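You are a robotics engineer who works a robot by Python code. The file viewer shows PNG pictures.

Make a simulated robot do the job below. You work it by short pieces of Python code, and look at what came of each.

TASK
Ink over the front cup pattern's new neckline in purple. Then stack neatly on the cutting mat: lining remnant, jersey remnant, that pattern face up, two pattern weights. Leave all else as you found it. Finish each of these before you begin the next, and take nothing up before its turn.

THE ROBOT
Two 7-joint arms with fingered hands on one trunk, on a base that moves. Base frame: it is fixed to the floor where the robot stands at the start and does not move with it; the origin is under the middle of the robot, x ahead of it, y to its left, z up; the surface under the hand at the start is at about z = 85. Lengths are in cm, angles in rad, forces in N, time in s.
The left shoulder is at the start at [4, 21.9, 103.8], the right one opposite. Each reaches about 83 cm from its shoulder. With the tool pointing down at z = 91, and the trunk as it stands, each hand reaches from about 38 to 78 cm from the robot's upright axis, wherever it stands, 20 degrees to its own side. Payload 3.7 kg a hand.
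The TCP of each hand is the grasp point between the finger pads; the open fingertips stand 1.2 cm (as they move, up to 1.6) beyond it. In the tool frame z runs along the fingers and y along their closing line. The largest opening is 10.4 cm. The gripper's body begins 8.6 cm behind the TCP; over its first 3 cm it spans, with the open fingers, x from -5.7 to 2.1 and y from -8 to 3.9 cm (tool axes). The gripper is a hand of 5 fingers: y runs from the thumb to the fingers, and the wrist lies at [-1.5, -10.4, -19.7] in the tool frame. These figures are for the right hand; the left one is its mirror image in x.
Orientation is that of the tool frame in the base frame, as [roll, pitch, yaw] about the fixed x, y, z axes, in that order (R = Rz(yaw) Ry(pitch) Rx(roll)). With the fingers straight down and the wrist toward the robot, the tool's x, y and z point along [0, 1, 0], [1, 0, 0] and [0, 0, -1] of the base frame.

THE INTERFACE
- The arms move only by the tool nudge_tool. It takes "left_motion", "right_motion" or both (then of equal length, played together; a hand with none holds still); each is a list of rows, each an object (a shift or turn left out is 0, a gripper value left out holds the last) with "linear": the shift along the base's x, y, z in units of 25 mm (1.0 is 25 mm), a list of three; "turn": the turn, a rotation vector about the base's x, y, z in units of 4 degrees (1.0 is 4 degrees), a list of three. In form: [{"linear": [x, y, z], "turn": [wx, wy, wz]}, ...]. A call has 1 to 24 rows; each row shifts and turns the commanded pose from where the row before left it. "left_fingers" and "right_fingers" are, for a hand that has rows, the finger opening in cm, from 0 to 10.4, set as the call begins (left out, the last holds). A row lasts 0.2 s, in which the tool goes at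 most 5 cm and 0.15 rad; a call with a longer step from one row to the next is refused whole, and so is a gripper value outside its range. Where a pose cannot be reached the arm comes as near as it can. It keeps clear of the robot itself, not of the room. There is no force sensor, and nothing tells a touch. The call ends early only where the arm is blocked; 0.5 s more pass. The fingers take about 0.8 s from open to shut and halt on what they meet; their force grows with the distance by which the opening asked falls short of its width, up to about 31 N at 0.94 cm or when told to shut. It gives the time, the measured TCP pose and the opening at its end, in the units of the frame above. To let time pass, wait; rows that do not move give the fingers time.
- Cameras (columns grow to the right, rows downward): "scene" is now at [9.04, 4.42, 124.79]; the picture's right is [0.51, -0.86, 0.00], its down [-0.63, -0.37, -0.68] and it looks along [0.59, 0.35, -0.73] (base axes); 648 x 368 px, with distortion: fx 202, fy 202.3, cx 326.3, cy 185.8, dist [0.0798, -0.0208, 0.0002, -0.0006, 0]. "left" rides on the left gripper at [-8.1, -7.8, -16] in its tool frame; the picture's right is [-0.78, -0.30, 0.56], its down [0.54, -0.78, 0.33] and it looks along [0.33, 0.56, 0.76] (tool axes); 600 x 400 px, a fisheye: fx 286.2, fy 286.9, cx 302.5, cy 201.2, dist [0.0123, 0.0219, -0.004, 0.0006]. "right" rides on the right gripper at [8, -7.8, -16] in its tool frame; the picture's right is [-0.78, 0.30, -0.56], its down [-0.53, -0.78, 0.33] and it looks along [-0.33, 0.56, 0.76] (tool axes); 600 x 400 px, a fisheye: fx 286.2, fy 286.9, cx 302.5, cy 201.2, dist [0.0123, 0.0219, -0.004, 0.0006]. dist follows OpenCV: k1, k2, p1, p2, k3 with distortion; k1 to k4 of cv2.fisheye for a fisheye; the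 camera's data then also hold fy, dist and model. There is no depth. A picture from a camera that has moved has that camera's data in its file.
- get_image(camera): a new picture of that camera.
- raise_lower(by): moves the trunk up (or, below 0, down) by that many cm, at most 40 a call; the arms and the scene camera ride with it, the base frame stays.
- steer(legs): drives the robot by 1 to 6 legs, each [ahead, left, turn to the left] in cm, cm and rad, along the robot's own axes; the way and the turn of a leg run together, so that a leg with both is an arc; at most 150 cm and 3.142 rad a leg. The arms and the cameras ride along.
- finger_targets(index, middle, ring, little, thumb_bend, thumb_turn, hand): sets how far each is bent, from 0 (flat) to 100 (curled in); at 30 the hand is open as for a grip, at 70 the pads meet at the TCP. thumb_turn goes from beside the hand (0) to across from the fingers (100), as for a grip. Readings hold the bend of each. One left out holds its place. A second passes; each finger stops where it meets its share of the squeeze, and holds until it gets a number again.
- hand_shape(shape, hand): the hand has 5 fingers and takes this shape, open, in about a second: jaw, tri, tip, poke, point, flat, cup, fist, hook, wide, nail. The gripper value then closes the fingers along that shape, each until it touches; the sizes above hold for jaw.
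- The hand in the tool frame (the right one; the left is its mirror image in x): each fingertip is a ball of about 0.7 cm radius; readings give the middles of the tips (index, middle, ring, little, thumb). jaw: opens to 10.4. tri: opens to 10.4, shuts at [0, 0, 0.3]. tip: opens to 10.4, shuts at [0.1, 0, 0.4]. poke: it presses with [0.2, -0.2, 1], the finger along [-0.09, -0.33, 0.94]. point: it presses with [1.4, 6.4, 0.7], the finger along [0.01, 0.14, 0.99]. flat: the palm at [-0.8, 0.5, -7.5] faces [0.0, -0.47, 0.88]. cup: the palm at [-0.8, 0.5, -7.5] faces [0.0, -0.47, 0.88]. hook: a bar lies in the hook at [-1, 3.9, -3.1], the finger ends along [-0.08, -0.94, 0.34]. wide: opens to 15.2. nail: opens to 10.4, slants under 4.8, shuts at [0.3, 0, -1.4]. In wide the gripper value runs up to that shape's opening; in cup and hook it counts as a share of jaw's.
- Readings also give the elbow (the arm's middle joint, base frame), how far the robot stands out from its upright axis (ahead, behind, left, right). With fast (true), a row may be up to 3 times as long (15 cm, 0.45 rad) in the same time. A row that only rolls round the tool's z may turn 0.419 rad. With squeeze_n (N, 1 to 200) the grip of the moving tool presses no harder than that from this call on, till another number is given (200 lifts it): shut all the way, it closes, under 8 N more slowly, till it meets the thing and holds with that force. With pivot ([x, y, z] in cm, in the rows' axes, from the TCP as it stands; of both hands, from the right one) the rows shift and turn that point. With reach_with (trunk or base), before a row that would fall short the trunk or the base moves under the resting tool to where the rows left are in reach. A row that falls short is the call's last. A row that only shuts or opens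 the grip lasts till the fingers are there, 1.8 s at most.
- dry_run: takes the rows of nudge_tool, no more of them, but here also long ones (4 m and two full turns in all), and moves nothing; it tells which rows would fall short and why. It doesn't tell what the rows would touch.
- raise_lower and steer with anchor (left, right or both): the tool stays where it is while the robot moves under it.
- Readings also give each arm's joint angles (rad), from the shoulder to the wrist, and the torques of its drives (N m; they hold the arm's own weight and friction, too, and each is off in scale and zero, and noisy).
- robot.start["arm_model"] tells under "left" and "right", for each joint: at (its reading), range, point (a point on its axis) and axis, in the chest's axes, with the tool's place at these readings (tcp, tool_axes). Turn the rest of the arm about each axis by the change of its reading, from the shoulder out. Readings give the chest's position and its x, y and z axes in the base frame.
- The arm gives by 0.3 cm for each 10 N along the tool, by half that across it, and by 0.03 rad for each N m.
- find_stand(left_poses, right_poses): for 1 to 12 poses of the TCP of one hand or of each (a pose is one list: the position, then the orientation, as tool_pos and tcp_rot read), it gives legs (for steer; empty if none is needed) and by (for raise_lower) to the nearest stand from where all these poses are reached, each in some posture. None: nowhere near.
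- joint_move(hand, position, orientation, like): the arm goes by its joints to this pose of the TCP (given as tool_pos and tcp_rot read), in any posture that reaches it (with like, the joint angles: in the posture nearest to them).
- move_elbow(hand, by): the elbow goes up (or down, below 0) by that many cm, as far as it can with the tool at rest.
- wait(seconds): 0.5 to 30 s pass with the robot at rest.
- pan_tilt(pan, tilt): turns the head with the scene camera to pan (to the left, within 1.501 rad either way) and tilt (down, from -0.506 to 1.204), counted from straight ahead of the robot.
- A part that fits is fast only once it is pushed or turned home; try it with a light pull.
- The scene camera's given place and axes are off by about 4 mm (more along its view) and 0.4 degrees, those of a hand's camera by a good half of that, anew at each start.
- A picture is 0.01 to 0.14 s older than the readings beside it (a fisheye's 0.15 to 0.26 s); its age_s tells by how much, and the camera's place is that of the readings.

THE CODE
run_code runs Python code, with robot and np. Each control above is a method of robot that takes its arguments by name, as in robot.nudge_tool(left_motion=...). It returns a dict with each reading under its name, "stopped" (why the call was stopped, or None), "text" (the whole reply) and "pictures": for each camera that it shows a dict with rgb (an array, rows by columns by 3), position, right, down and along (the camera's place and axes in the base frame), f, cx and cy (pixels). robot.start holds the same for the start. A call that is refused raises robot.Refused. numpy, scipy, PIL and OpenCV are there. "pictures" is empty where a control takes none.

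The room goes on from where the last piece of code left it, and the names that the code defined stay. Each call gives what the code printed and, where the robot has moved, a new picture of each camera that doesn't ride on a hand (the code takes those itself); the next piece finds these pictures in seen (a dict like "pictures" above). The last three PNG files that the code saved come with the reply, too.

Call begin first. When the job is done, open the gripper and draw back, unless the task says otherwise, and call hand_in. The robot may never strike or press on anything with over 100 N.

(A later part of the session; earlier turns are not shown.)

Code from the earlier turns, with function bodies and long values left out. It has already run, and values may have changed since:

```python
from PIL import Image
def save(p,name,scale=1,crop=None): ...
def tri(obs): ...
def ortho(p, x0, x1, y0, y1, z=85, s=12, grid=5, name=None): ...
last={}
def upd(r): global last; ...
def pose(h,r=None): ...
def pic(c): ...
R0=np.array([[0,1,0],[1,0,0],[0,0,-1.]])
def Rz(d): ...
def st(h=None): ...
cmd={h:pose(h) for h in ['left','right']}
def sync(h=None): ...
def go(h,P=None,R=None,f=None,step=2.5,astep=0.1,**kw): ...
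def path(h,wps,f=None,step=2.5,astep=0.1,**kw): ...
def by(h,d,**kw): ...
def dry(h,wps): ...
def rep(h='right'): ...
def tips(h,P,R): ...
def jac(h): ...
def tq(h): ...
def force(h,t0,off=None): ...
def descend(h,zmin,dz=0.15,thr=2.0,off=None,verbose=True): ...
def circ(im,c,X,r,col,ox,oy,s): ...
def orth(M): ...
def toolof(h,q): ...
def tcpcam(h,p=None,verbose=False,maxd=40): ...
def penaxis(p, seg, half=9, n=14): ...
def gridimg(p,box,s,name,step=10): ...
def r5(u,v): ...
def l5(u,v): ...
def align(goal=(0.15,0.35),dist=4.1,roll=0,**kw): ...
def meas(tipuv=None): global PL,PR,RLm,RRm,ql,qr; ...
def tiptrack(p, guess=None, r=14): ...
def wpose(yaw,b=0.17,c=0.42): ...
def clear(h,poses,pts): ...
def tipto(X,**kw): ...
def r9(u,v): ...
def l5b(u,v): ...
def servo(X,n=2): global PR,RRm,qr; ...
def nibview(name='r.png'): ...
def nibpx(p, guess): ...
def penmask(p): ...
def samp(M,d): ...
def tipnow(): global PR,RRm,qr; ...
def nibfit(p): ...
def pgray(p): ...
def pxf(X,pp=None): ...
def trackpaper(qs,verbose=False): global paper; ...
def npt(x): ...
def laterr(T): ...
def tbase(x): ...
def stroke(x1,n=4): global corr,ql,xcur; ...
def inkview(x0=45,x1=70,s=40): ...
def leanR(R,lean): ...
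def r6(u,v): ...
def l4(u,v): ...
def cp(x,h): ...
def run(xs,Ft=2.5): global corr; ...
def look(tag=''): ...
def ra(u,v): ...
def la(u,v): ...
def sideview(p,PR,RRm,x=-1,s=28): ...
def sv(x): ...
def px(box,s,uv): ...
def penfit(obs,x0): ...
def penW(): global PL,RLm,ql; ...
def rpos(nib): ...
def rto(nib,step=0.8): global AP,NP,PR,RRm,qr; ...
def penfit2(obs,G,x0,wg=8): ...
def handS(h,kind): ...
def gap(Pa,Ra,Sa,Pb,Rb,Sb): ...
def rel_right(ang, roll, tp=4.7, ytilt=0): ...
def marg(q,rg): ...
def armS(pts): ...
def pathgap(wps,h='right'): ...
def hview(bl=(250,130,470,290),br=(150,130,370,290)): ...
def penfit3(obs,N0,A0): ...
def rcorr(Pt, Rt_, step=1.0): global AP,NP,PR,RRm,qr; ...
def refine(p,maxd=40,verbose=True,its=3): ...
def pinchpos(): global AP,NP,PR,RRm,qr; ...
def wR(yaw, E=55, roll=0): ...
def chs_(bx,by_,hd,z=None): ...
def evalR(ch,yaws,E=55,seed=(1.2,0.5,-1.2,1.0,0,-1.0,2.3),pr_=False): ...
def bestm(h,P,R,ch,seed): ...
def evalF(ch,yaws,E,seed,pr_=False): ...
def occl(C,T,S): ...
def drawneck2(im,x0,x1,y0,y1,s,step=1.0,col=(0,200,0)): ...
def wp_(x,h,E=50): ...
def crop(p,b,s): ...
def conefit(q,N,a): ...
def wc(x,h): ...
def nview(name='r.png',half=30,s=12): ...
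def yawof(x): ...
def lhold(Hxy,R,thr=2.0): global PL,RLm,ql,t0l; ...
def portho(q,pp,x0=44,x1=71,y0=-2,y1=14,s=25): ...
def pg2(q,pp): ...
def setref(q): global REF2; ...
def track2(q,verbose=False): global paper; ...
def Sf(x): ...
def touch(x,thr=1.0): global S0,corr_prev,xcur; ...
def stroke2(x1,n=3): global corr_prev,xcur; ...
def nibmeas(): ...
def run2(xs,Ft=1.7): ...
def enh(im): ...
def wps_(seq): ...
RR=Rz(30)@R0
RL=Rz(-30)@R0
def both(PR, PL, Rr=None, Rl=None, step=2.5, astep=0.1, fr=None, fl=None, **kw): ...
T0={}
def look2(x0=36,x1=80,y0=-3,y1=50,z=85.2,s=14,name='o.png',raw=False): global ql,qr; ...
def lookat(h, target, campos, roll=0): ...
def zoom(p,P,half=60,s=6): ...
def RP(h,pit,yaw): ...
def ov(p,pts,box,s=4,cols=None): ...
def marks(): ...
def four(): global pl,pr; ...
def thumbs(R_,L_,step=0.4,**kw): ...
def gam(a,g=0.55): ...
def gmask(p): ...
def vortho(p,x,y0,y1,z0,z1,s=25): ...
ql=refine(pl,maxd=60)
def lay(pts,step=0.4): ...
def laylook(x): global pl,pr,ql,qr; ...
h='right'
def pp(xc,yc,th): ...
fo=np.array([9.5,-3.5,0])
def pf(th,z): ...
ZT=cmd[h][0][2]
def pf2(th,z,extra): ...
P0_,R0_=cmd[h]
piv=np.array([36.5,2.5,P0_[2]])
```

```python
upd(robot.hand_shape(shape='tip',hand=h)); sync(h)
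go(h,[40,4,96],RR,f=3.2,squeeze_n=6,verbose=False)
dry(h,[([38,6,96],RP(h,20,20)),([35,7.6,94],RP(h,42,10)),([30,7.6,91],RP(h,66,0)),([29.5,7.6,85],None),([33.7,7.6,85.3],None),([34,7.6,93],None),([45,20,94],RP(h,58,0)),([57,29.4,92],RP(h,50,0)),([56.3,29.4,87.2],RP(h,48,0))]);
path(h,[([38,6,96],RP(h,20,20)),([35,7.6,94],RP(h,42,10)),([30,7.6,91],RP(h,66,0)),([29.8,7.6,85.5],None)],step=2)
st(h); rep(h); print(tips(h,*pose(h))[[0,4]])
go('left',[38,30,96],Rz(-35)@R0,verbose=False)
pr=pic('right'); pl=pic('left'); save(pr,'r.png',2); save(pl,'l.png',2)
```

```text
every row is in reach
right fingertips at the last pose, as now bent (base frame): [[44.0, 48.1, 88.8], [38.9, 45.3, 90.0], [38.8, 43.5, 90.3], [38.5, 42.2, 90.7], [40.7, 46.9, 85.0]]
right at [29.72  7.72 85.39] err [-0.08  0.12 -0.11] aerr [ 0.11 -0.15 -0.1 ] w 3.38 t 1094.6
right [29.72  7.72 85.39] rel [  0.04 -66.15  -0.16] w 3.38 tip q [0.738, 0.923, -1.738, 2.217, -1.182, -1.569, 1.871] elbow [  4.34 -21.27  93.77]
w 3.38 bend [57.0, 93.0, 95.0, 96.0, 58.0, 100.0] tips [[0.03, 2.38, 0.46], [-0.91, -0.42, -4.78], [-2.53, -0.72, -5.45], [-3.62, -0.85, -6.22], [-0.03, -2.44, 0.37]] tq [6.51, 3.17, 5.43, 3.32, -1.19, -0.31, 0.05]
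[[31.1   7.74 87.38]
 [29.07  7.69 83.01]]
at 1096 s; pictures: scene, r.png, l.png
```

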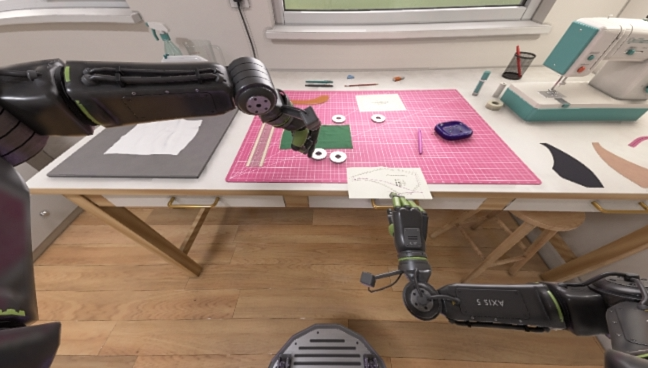

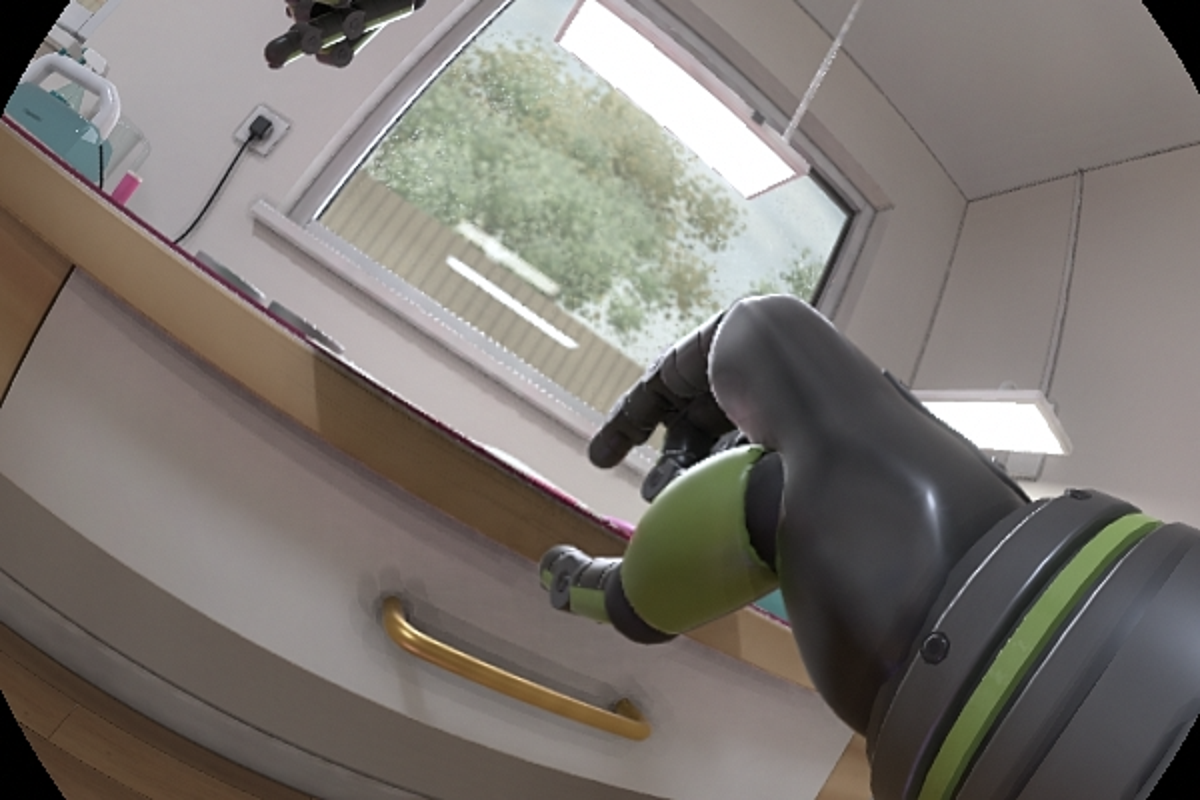

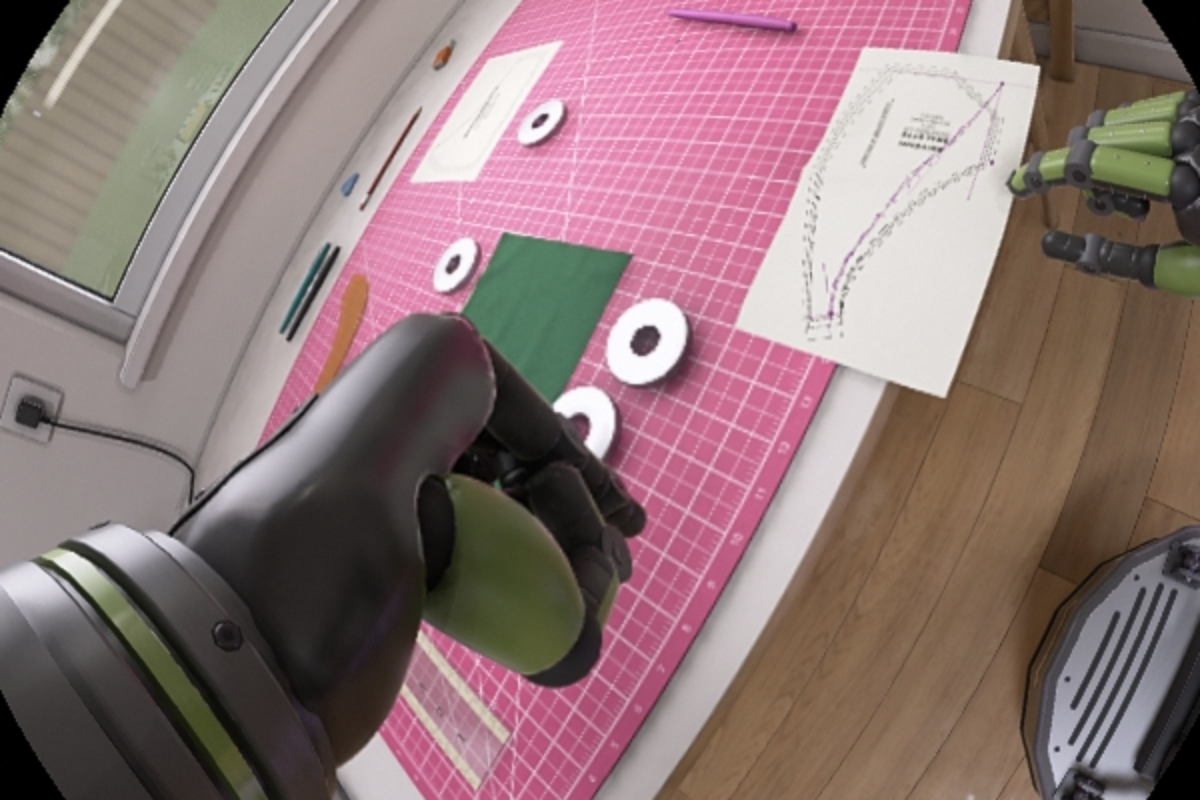

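```python
def thumb1(T,w,step=0.4,**kw):
    return go('right',np.array(T)-cmd['right'][1]@np.array([0,-(0.78+w/2),0.37]),step=step,verbose=False,**kw)
thumb1([33.3,7.5,83.1],3.2,step=0.6); thumb1([33.35,7.5,84.3],3.2)
for wn,z in ((2.3,84.5),(1.4,84.7),(0.7,84.9)):
    thumb1([33.35,7.5,z],wn); go(h,None,None,f=wn,verbose=False,squeeze_n=6); print(last['right_grip_width'],tips(h,*pose(h))[[0,4]])
a=zoom(pic('right'),pose(h)[0],half=70,s=5)
thumb1([33.35,7.5,85.0],0.1); go(h,None,None,f=0,squeeze_n=6); upd(robot.wait(seconds=0.6)); rep(h)
b=zoom(pic('right'),pose(h)[0],half=70,s=5)
by(h,[0,0,2.5],step=0.5)
Image.fromarray(np.hstack([a,b])).save('z.png')
pr=pic('right'); pl=pic('left'); save(pr,'r.png',2); save(pl,'l.png',2)
```

```text
2.5 [[34.91  7.57 87.92]
 [33.39  7.55 84.78]]
1.46 [[34.42  7.71 87.07]
 [33.26  7.58 85.  ]]
0.73 [[34.18  7.61 86.93]
 [33.22  7.48 85.07]]
right at [33.37  7.62 85.98] err [0.02 0.12 0.07] aerr [ 0.06 -0.04 -0.1 ] w 0.0 t 1105.8
w 0.0 bend [68.0, 97.0, 99.0, 100.0, 70.0, 100.0] tips [[0.08, 0.47, 0.39], [-0.8, -0.29, -5.43], [-2.44, -0.69, -6.2], [-3.49, -0.84, -6.71], [-0.1, -0.79, 0.36]] tq [7.86, 3.1, 6.17, 3.0, -1.22, -0.41, 0.03]
right at [33.36  7.7  88.55] err [0.01 0.2  0.14] aerr [ 0.    0.02 -0.16] w 0.0 t 1107.9
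at 1108 s; pictures: scene, z.png, r.png, l.png
```

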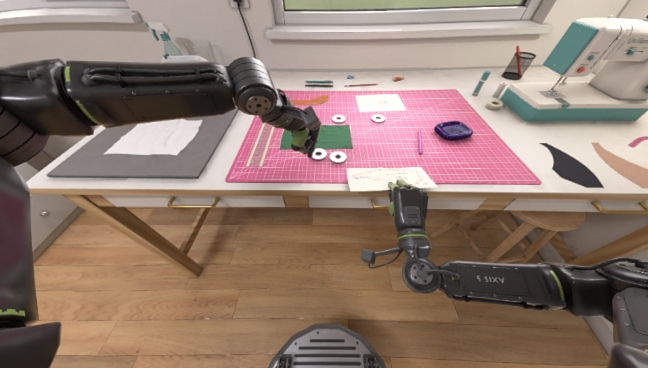

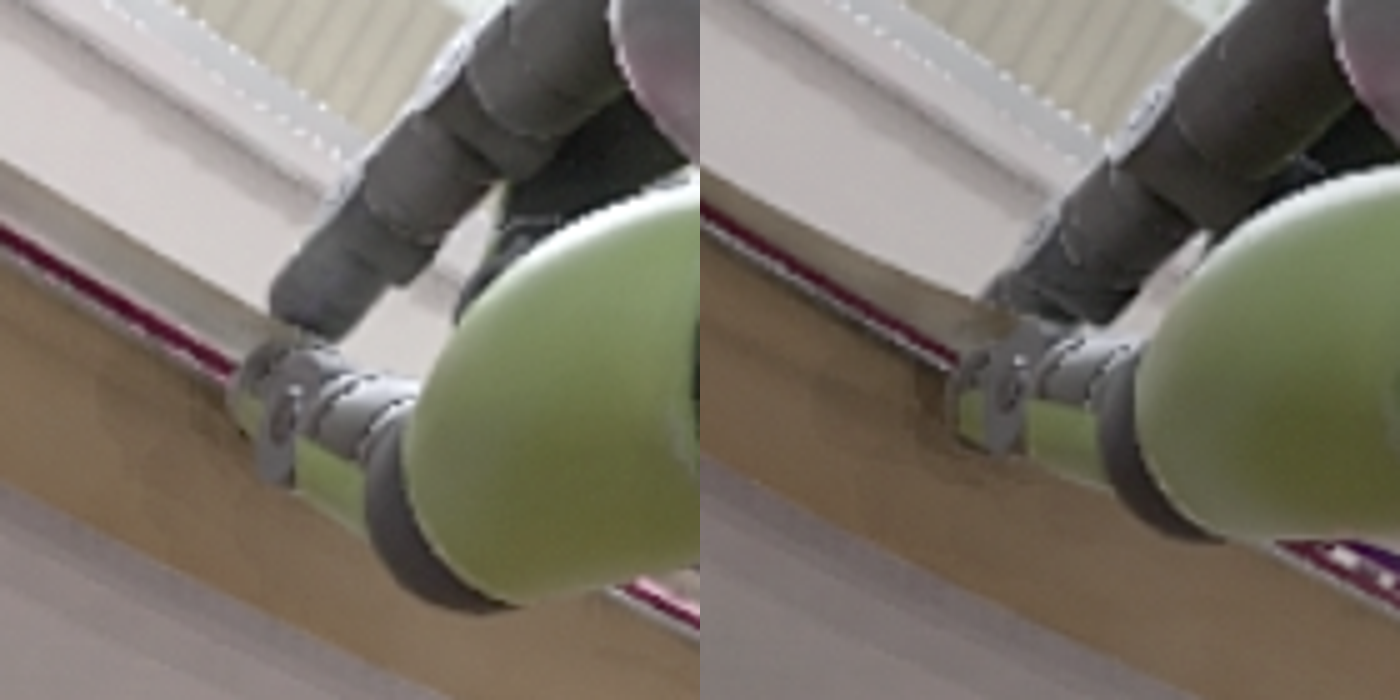

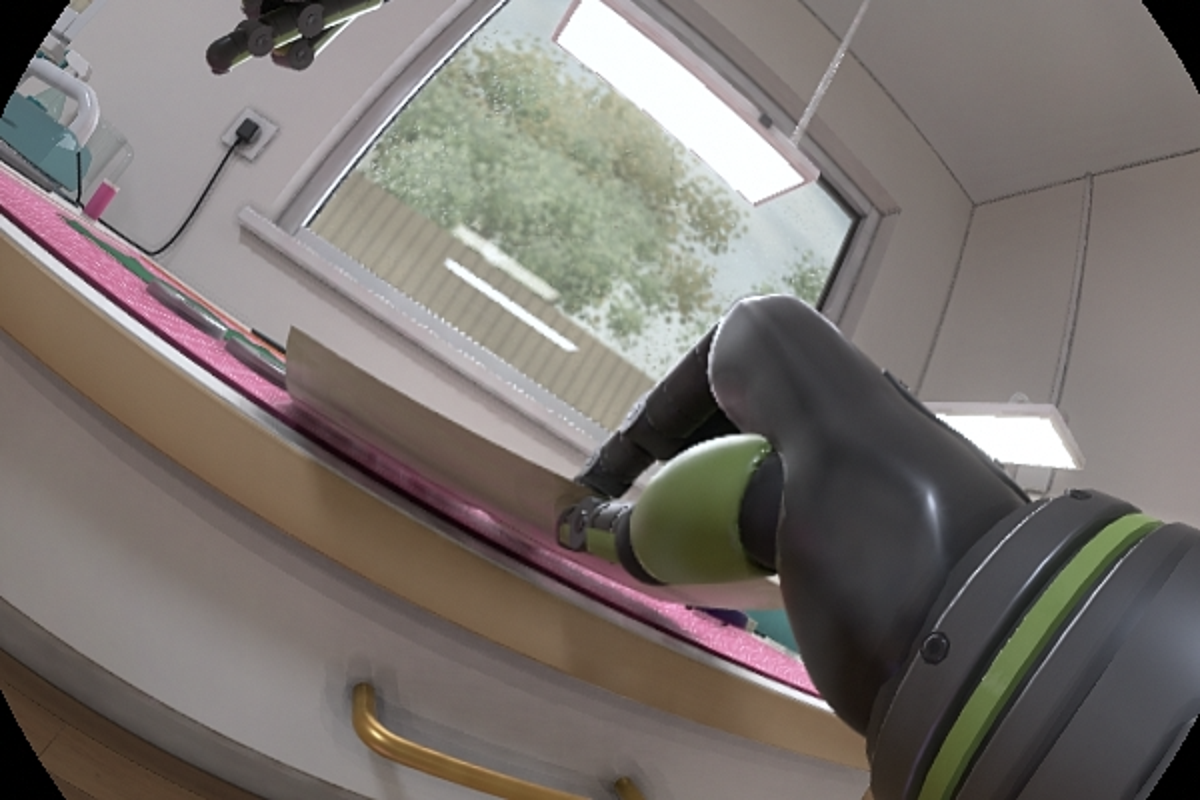

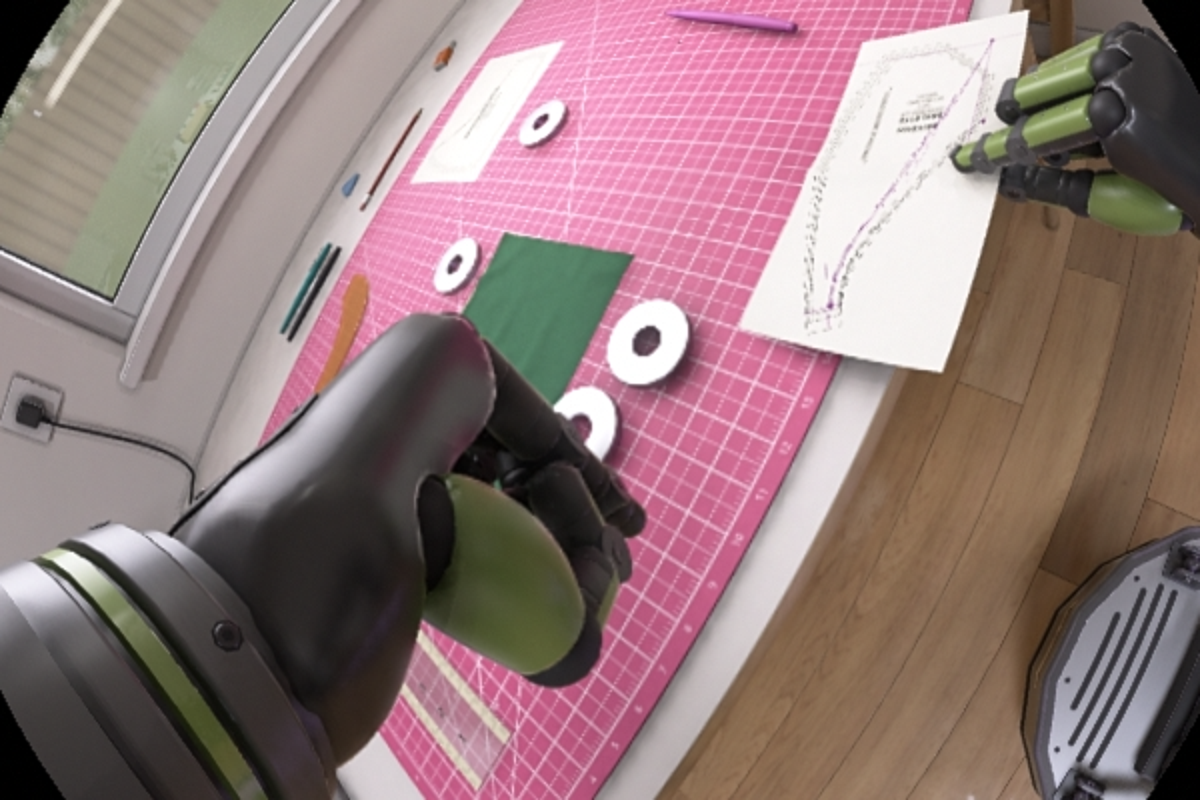

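```python
go('left',[46,48,100],Rz(-35)@R0,verbose=False)
go(h,[34.5,7.5,93],step=0.7,verbose=False); go(h,[36,7.5,98],step=0.8); upd(robot.wait(seconds=1))
pr=pic('right'); pl=pic('left'); save(pr,'r.png',2); save(pl,'l.png',2); save(pic('scene'),'s.png',5,crop=(320,110,500,230))
```

```text
right at [35.91  7.56 98.09] err [-0.09  0.06  0.09] aerr [ 0.06 -0.1  -0.1 ] w 0.0 t 1116.3
at 1117 s; pictures: scene, r.png, l.png, s.png
```

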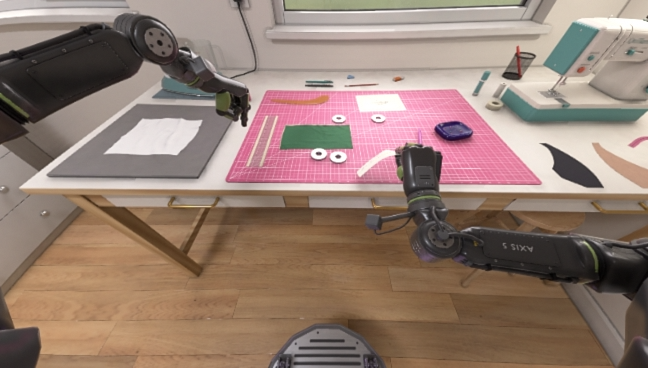

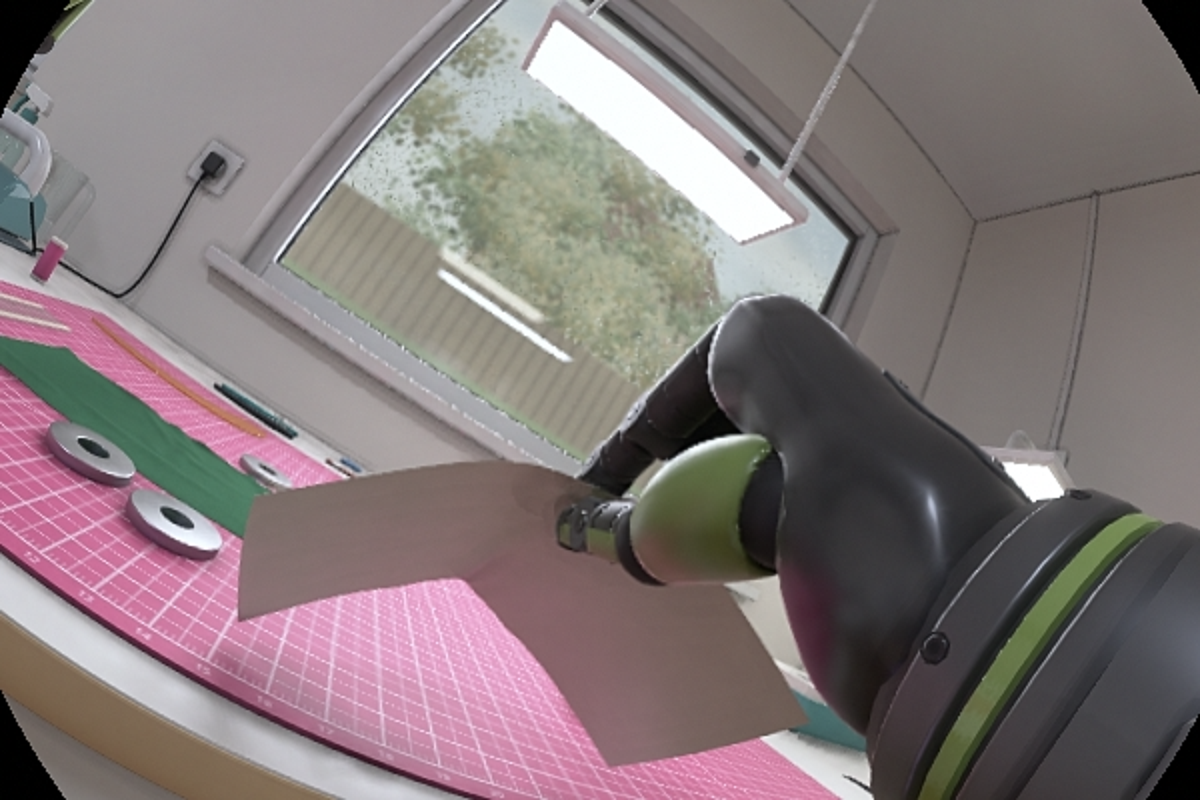

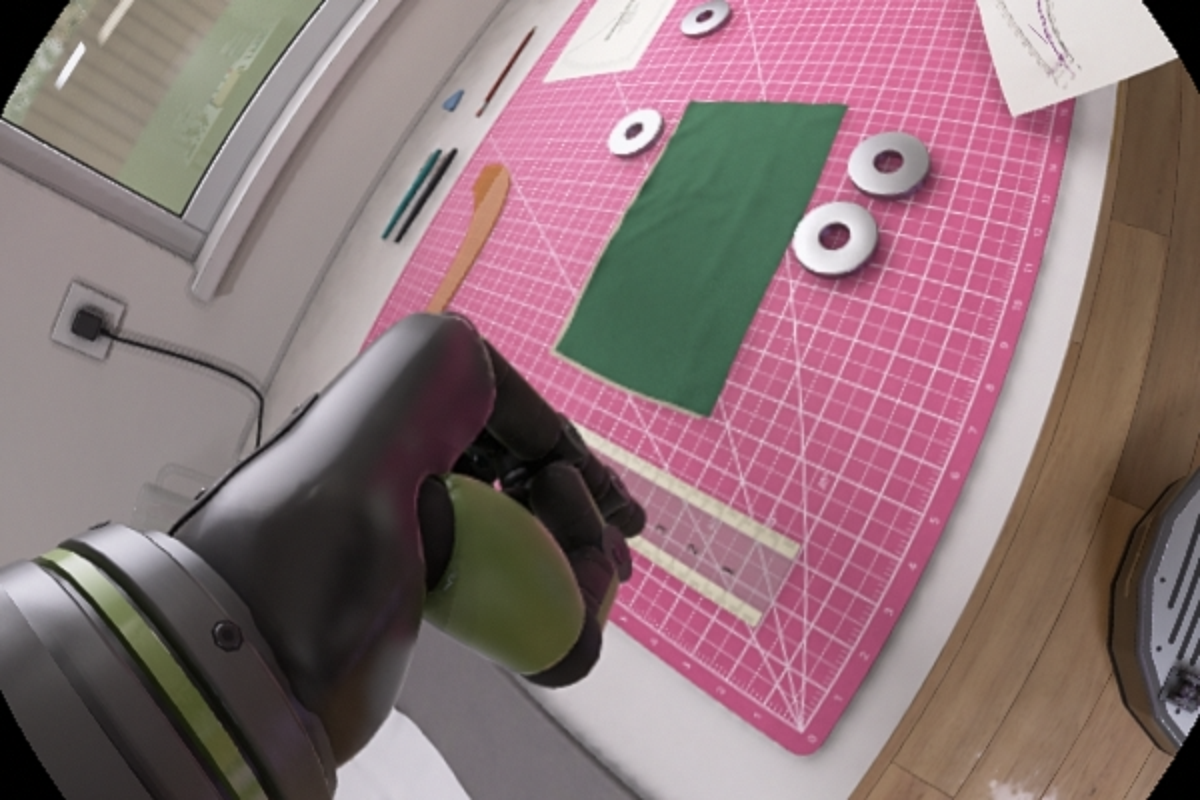

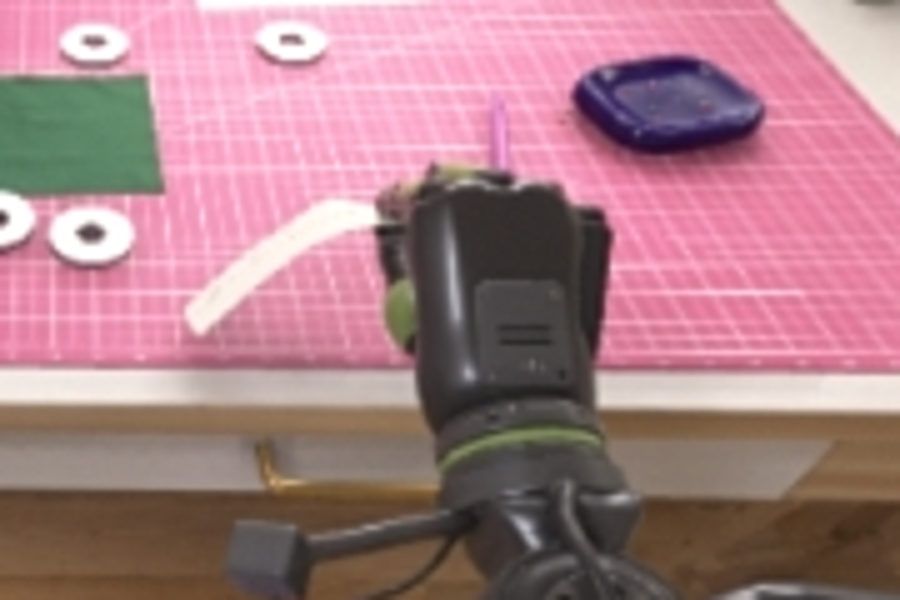

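```python
print('far L',tri([(pr,(119,310)),(pl,(506.5,58.5))]),'near L',tri([(pr,(127,248)),(pl,(589,30))]))
go('left',[52,56,100],Rz(-35)@R0,verbose=False)
go(h,[58,29.3,99],RP(h,68,0),step=1.2); upd(robot.wait(seconds=1)); st(h)
pr=pic('right'); pl=pic('left'); save(pr,'r.png',2); save(pl,'l.png',2); save(pic('scene'),'s.png',6,crop=(250,85,400,175))
```

```text
far L (array([41.  , 16.34, 86.45]), [array([-1.8,  0.7]), array([-0.3, -1.2])]) near L (array([31.59, 17.16, 93.83]), [array([-3. ,  1.1]), array([-0.2, -1.5])])
right at [57.74 29.59 98.86] err [-0.26  0.29 -0.14] aerr [-0.17  0.3  -0.22] w 0.0 t 1125.5
right [57.73 29.58 98.87] rel [ -0.28 -67.7   -0.09] w 0.0 tip q [1.243, 0.073, -1.466, 1.171, -0.646, -1.138, 1.756] elbow [20.49  2.82 99.42]
at 1127 s; pictures: scene, r.png, l.png, s.png
```

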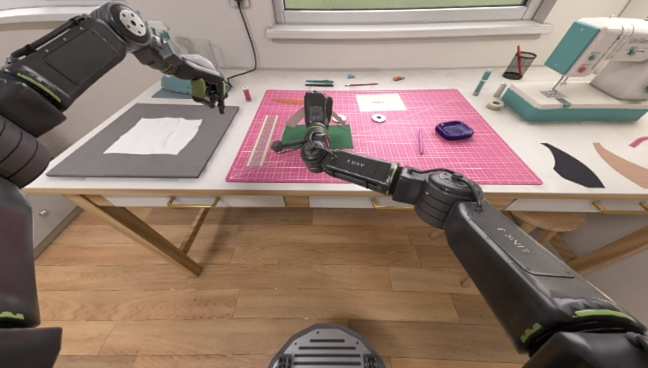

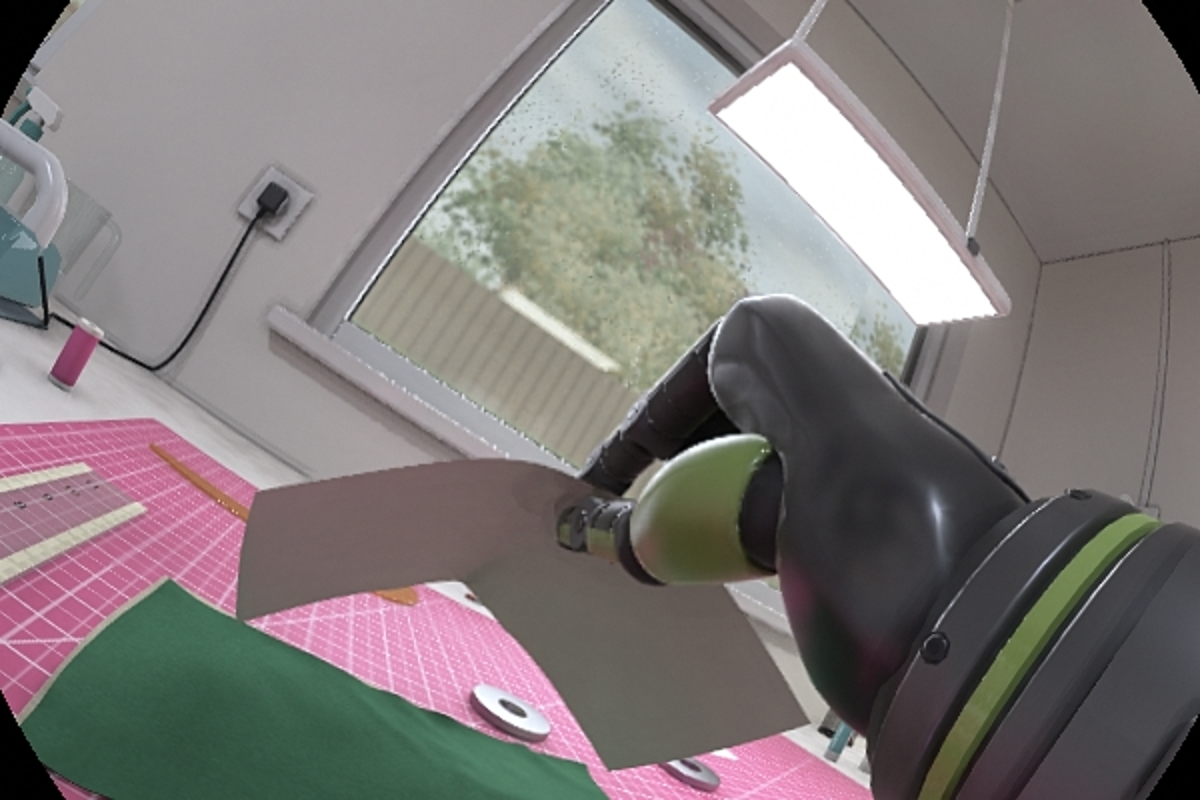

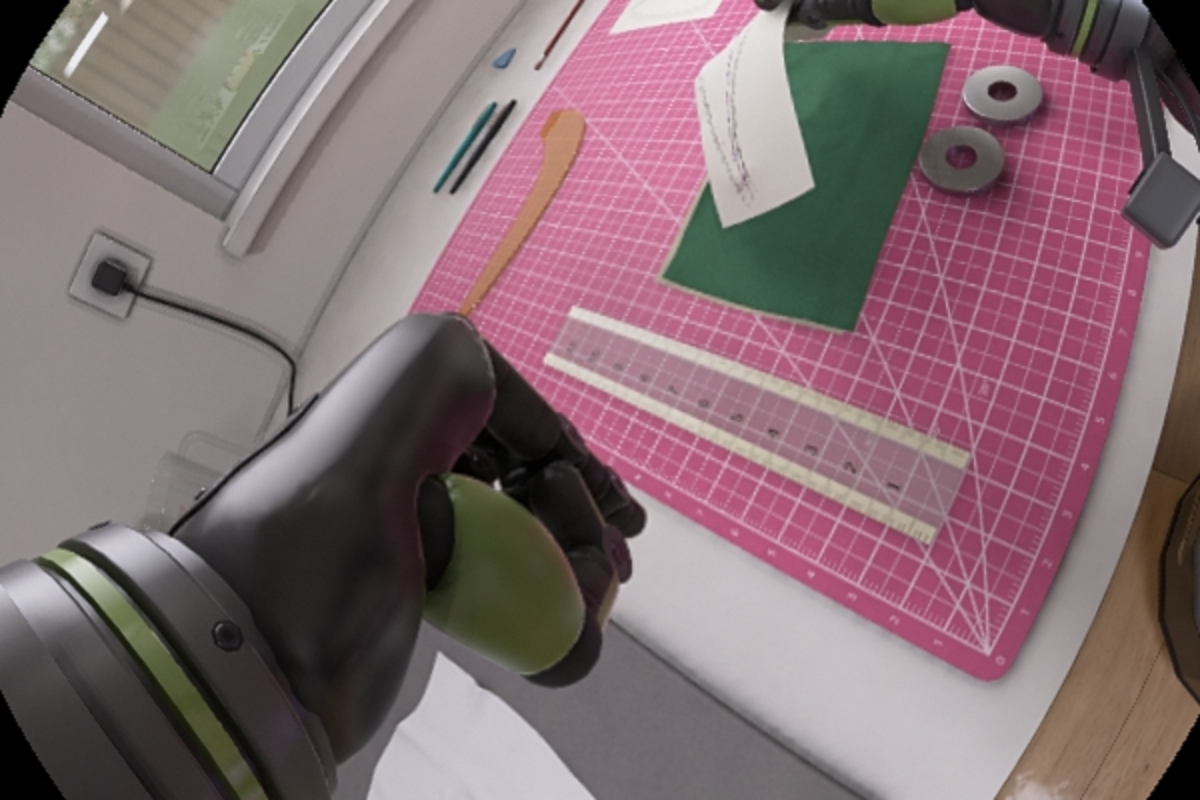

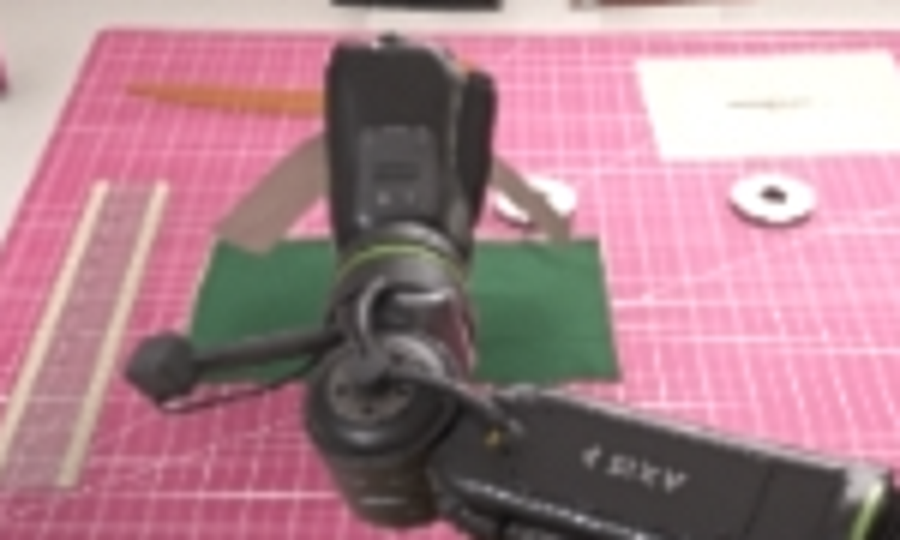

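```python
go('left',[54,54,98],Rz(-40)@R0,verbose=False)
go(h,[61.2,29.15,98.2],step=0.8,verbose=False)
path(h,[([61.2,29.15,96.8],None),([59.6,29.15,94],RP(h,66,0)),([58.2,29.15,91.5],RP(h,62,0))],step=0.4)
pr=pic('right'); pl=pic('left'); ql=refine(pl); save(pr,'r.png',2); save(pl,'l.png',2); ortho(ql,48,74,12,46,z=85.5,s=24,name='o.png');
```

```text
right at [58.19 29.26 91.65] err [-0.01  0.11  0.15] aerr [-0.29  0.26 -0.16] w 0.0 t 1134.0
n 235 / 239 dpos [ 0.16 -0.22 -0.15]
at 1134 s; pictures: scene, r.png, l.png, o.png
```

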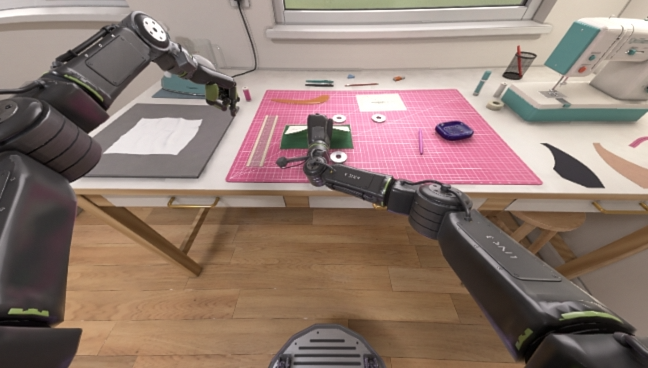

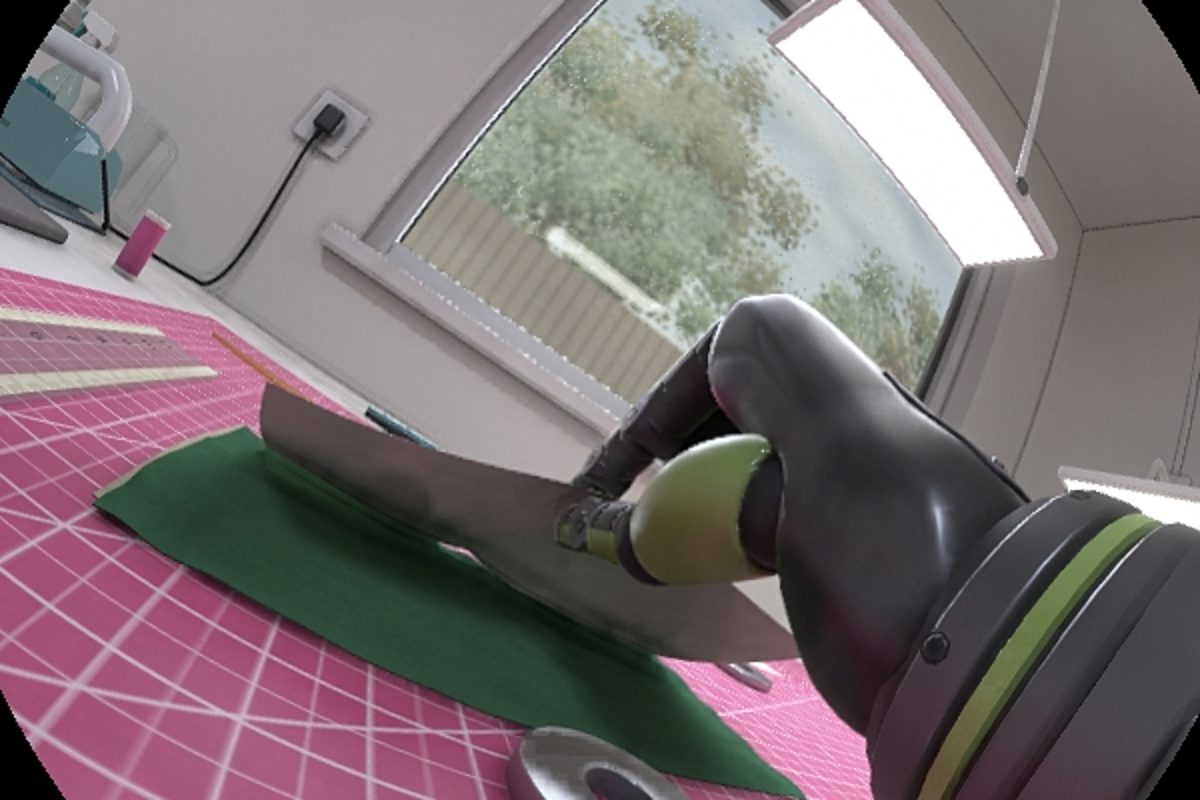

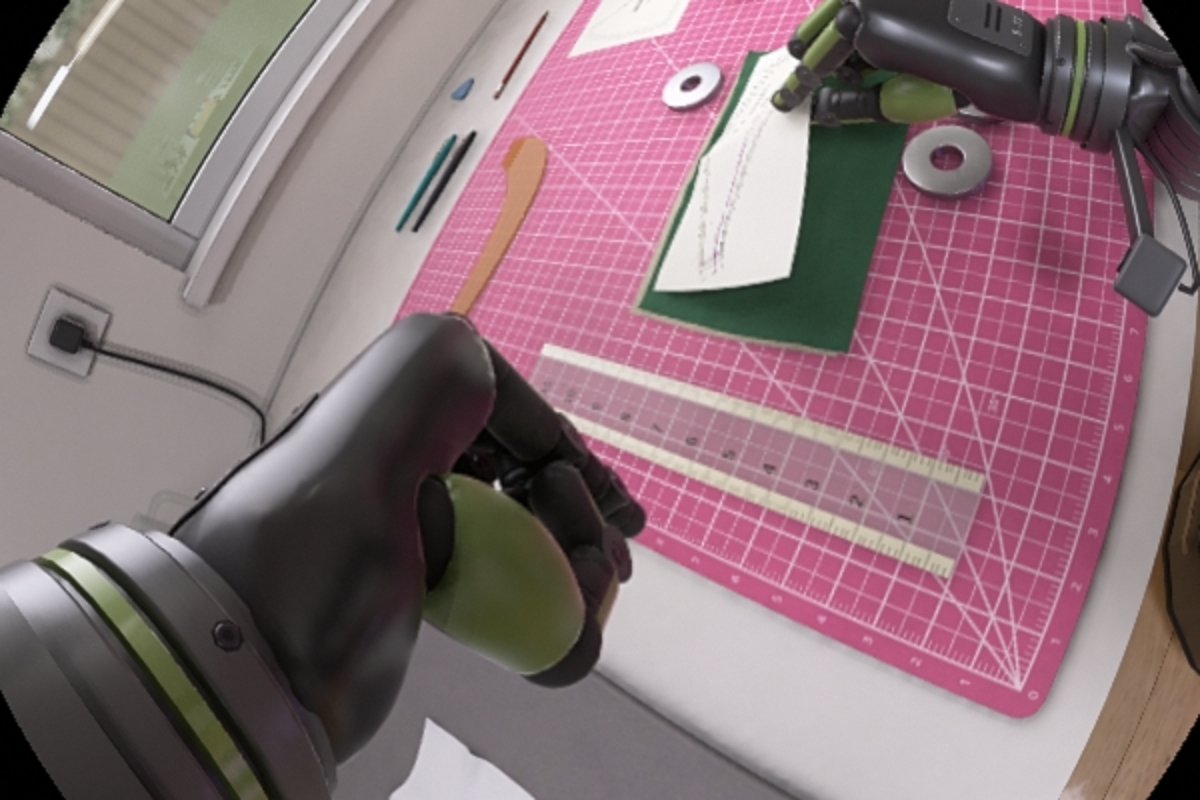

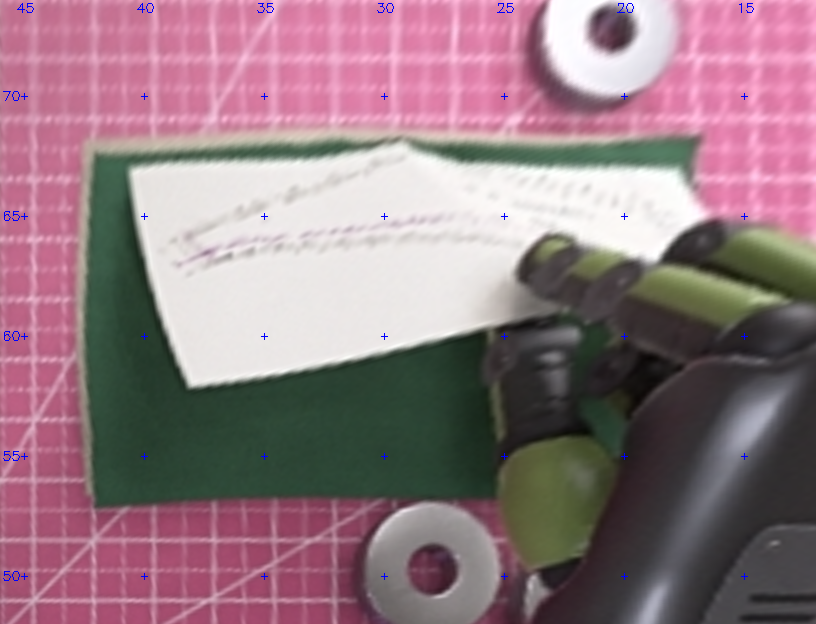

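```python
path(h,[([57.1,29.25,89.3],RP(h,55,0)),([56.35,29.3,87.5],RP(h,48,0))],step=0.3); print(tips(h,*pose(h))[[0,4]])
pr=pic('right'); pl=pic('left'); ql=refine(pl); save(pr,'r.png',2); save(pl,'l.png',2); ortho(ql,48,74,12,46,z=85.5,s=24,name='o.png');
```

```text
right at [56.15 29.59 87.56] err [-0.2   0.29  0.06] aerr [ 0.    0.3  -0.05] w 0.0 t 1138.1
[[56.79 29.78 87.69]
 [56.06 29.47 86.73]]
n 243 / 247 dpos [ 0.16 -0.23 -0.14]
at 1138 s; pictures: scene, r.png, l.png, o.png
```

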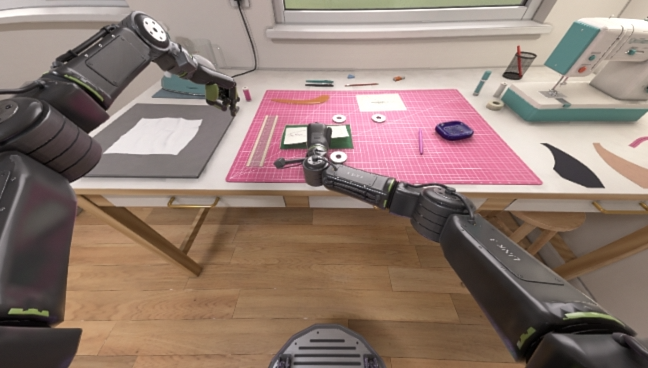

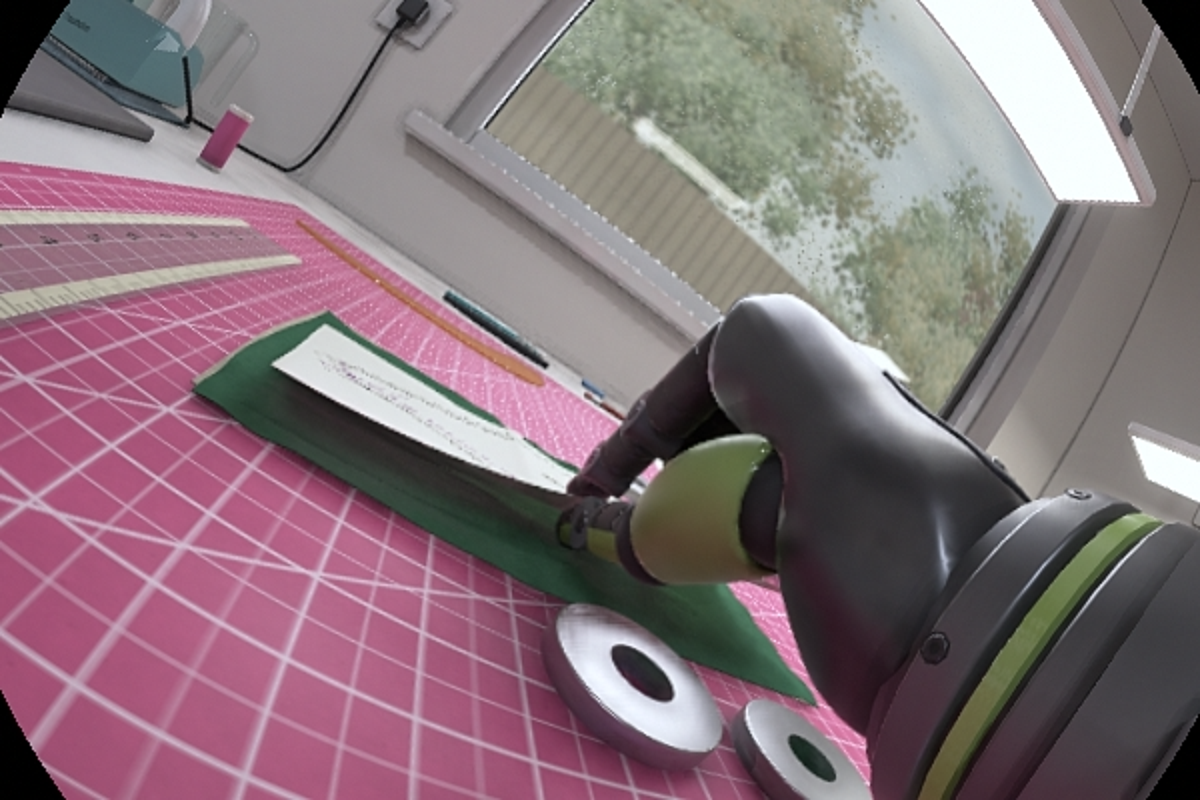

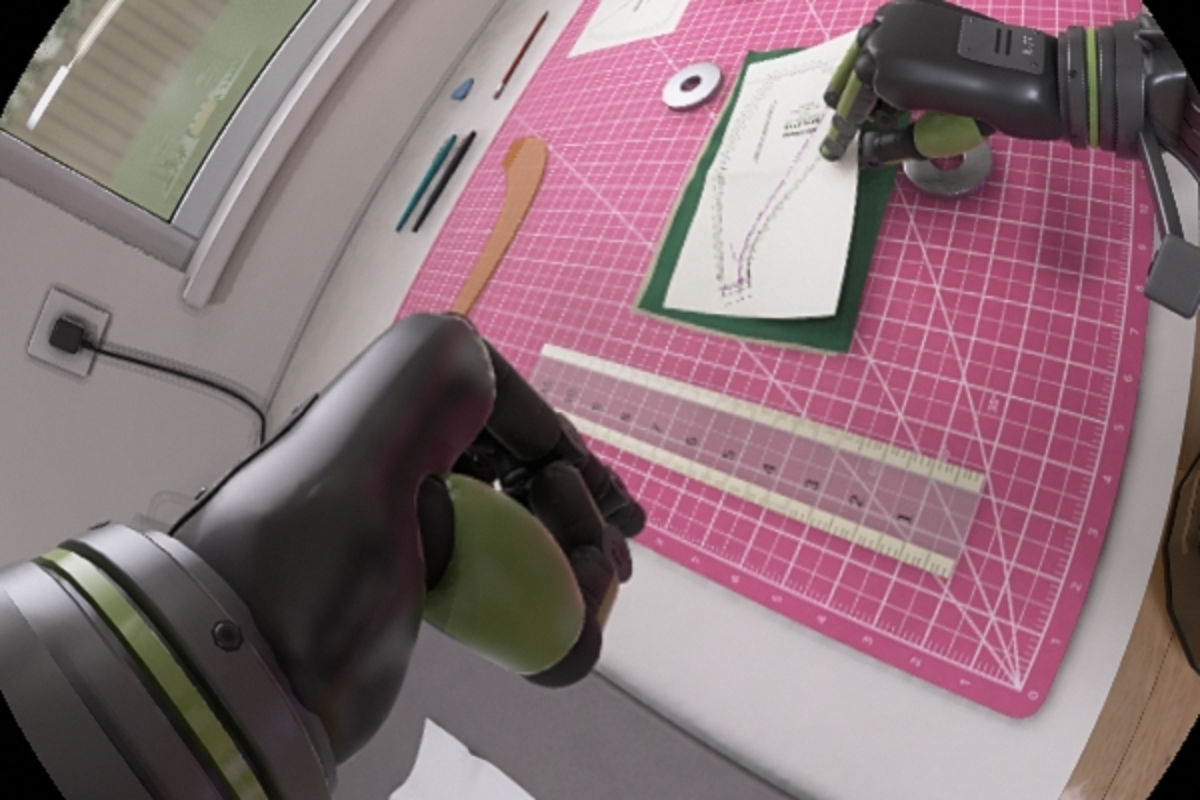

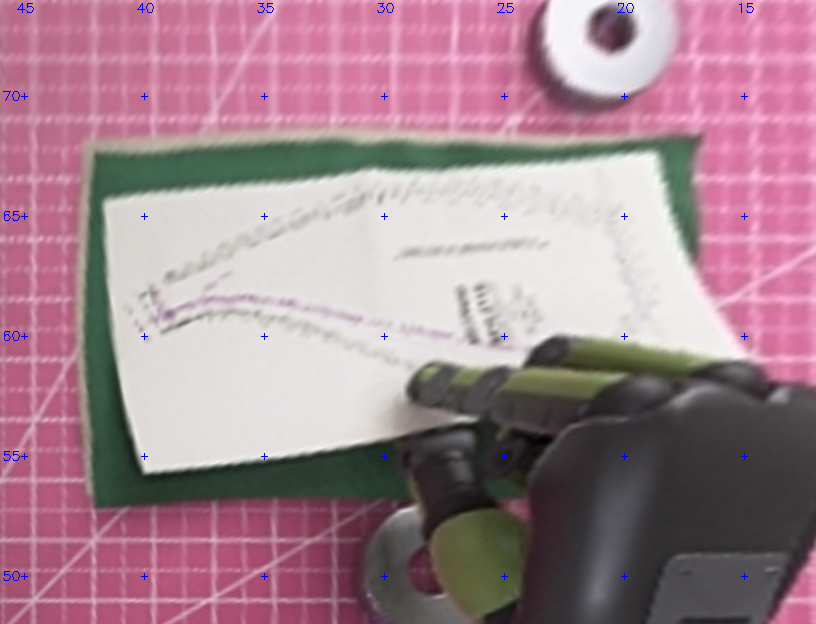

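```python
go(h,cmd[h][0]+[0.05,-0.05,0],Rz(-5)@cmd[h][1],astep=0.015)
pl=pic('left'); ql=refine(pl); ortho(ql,48,74,12,46,z=85.5,s=24,name='o.png');
```

```text
right at [56.23 29.49 87.57] err [-0.17  0.24  0.07] aerr [-0.24 -0.08  0.03] w 0.0 t 1141.8
n 234 / 238 dpos [ 0.15 -0.24 -0.14]
at 1142 s; pictures: scene, o.png
```

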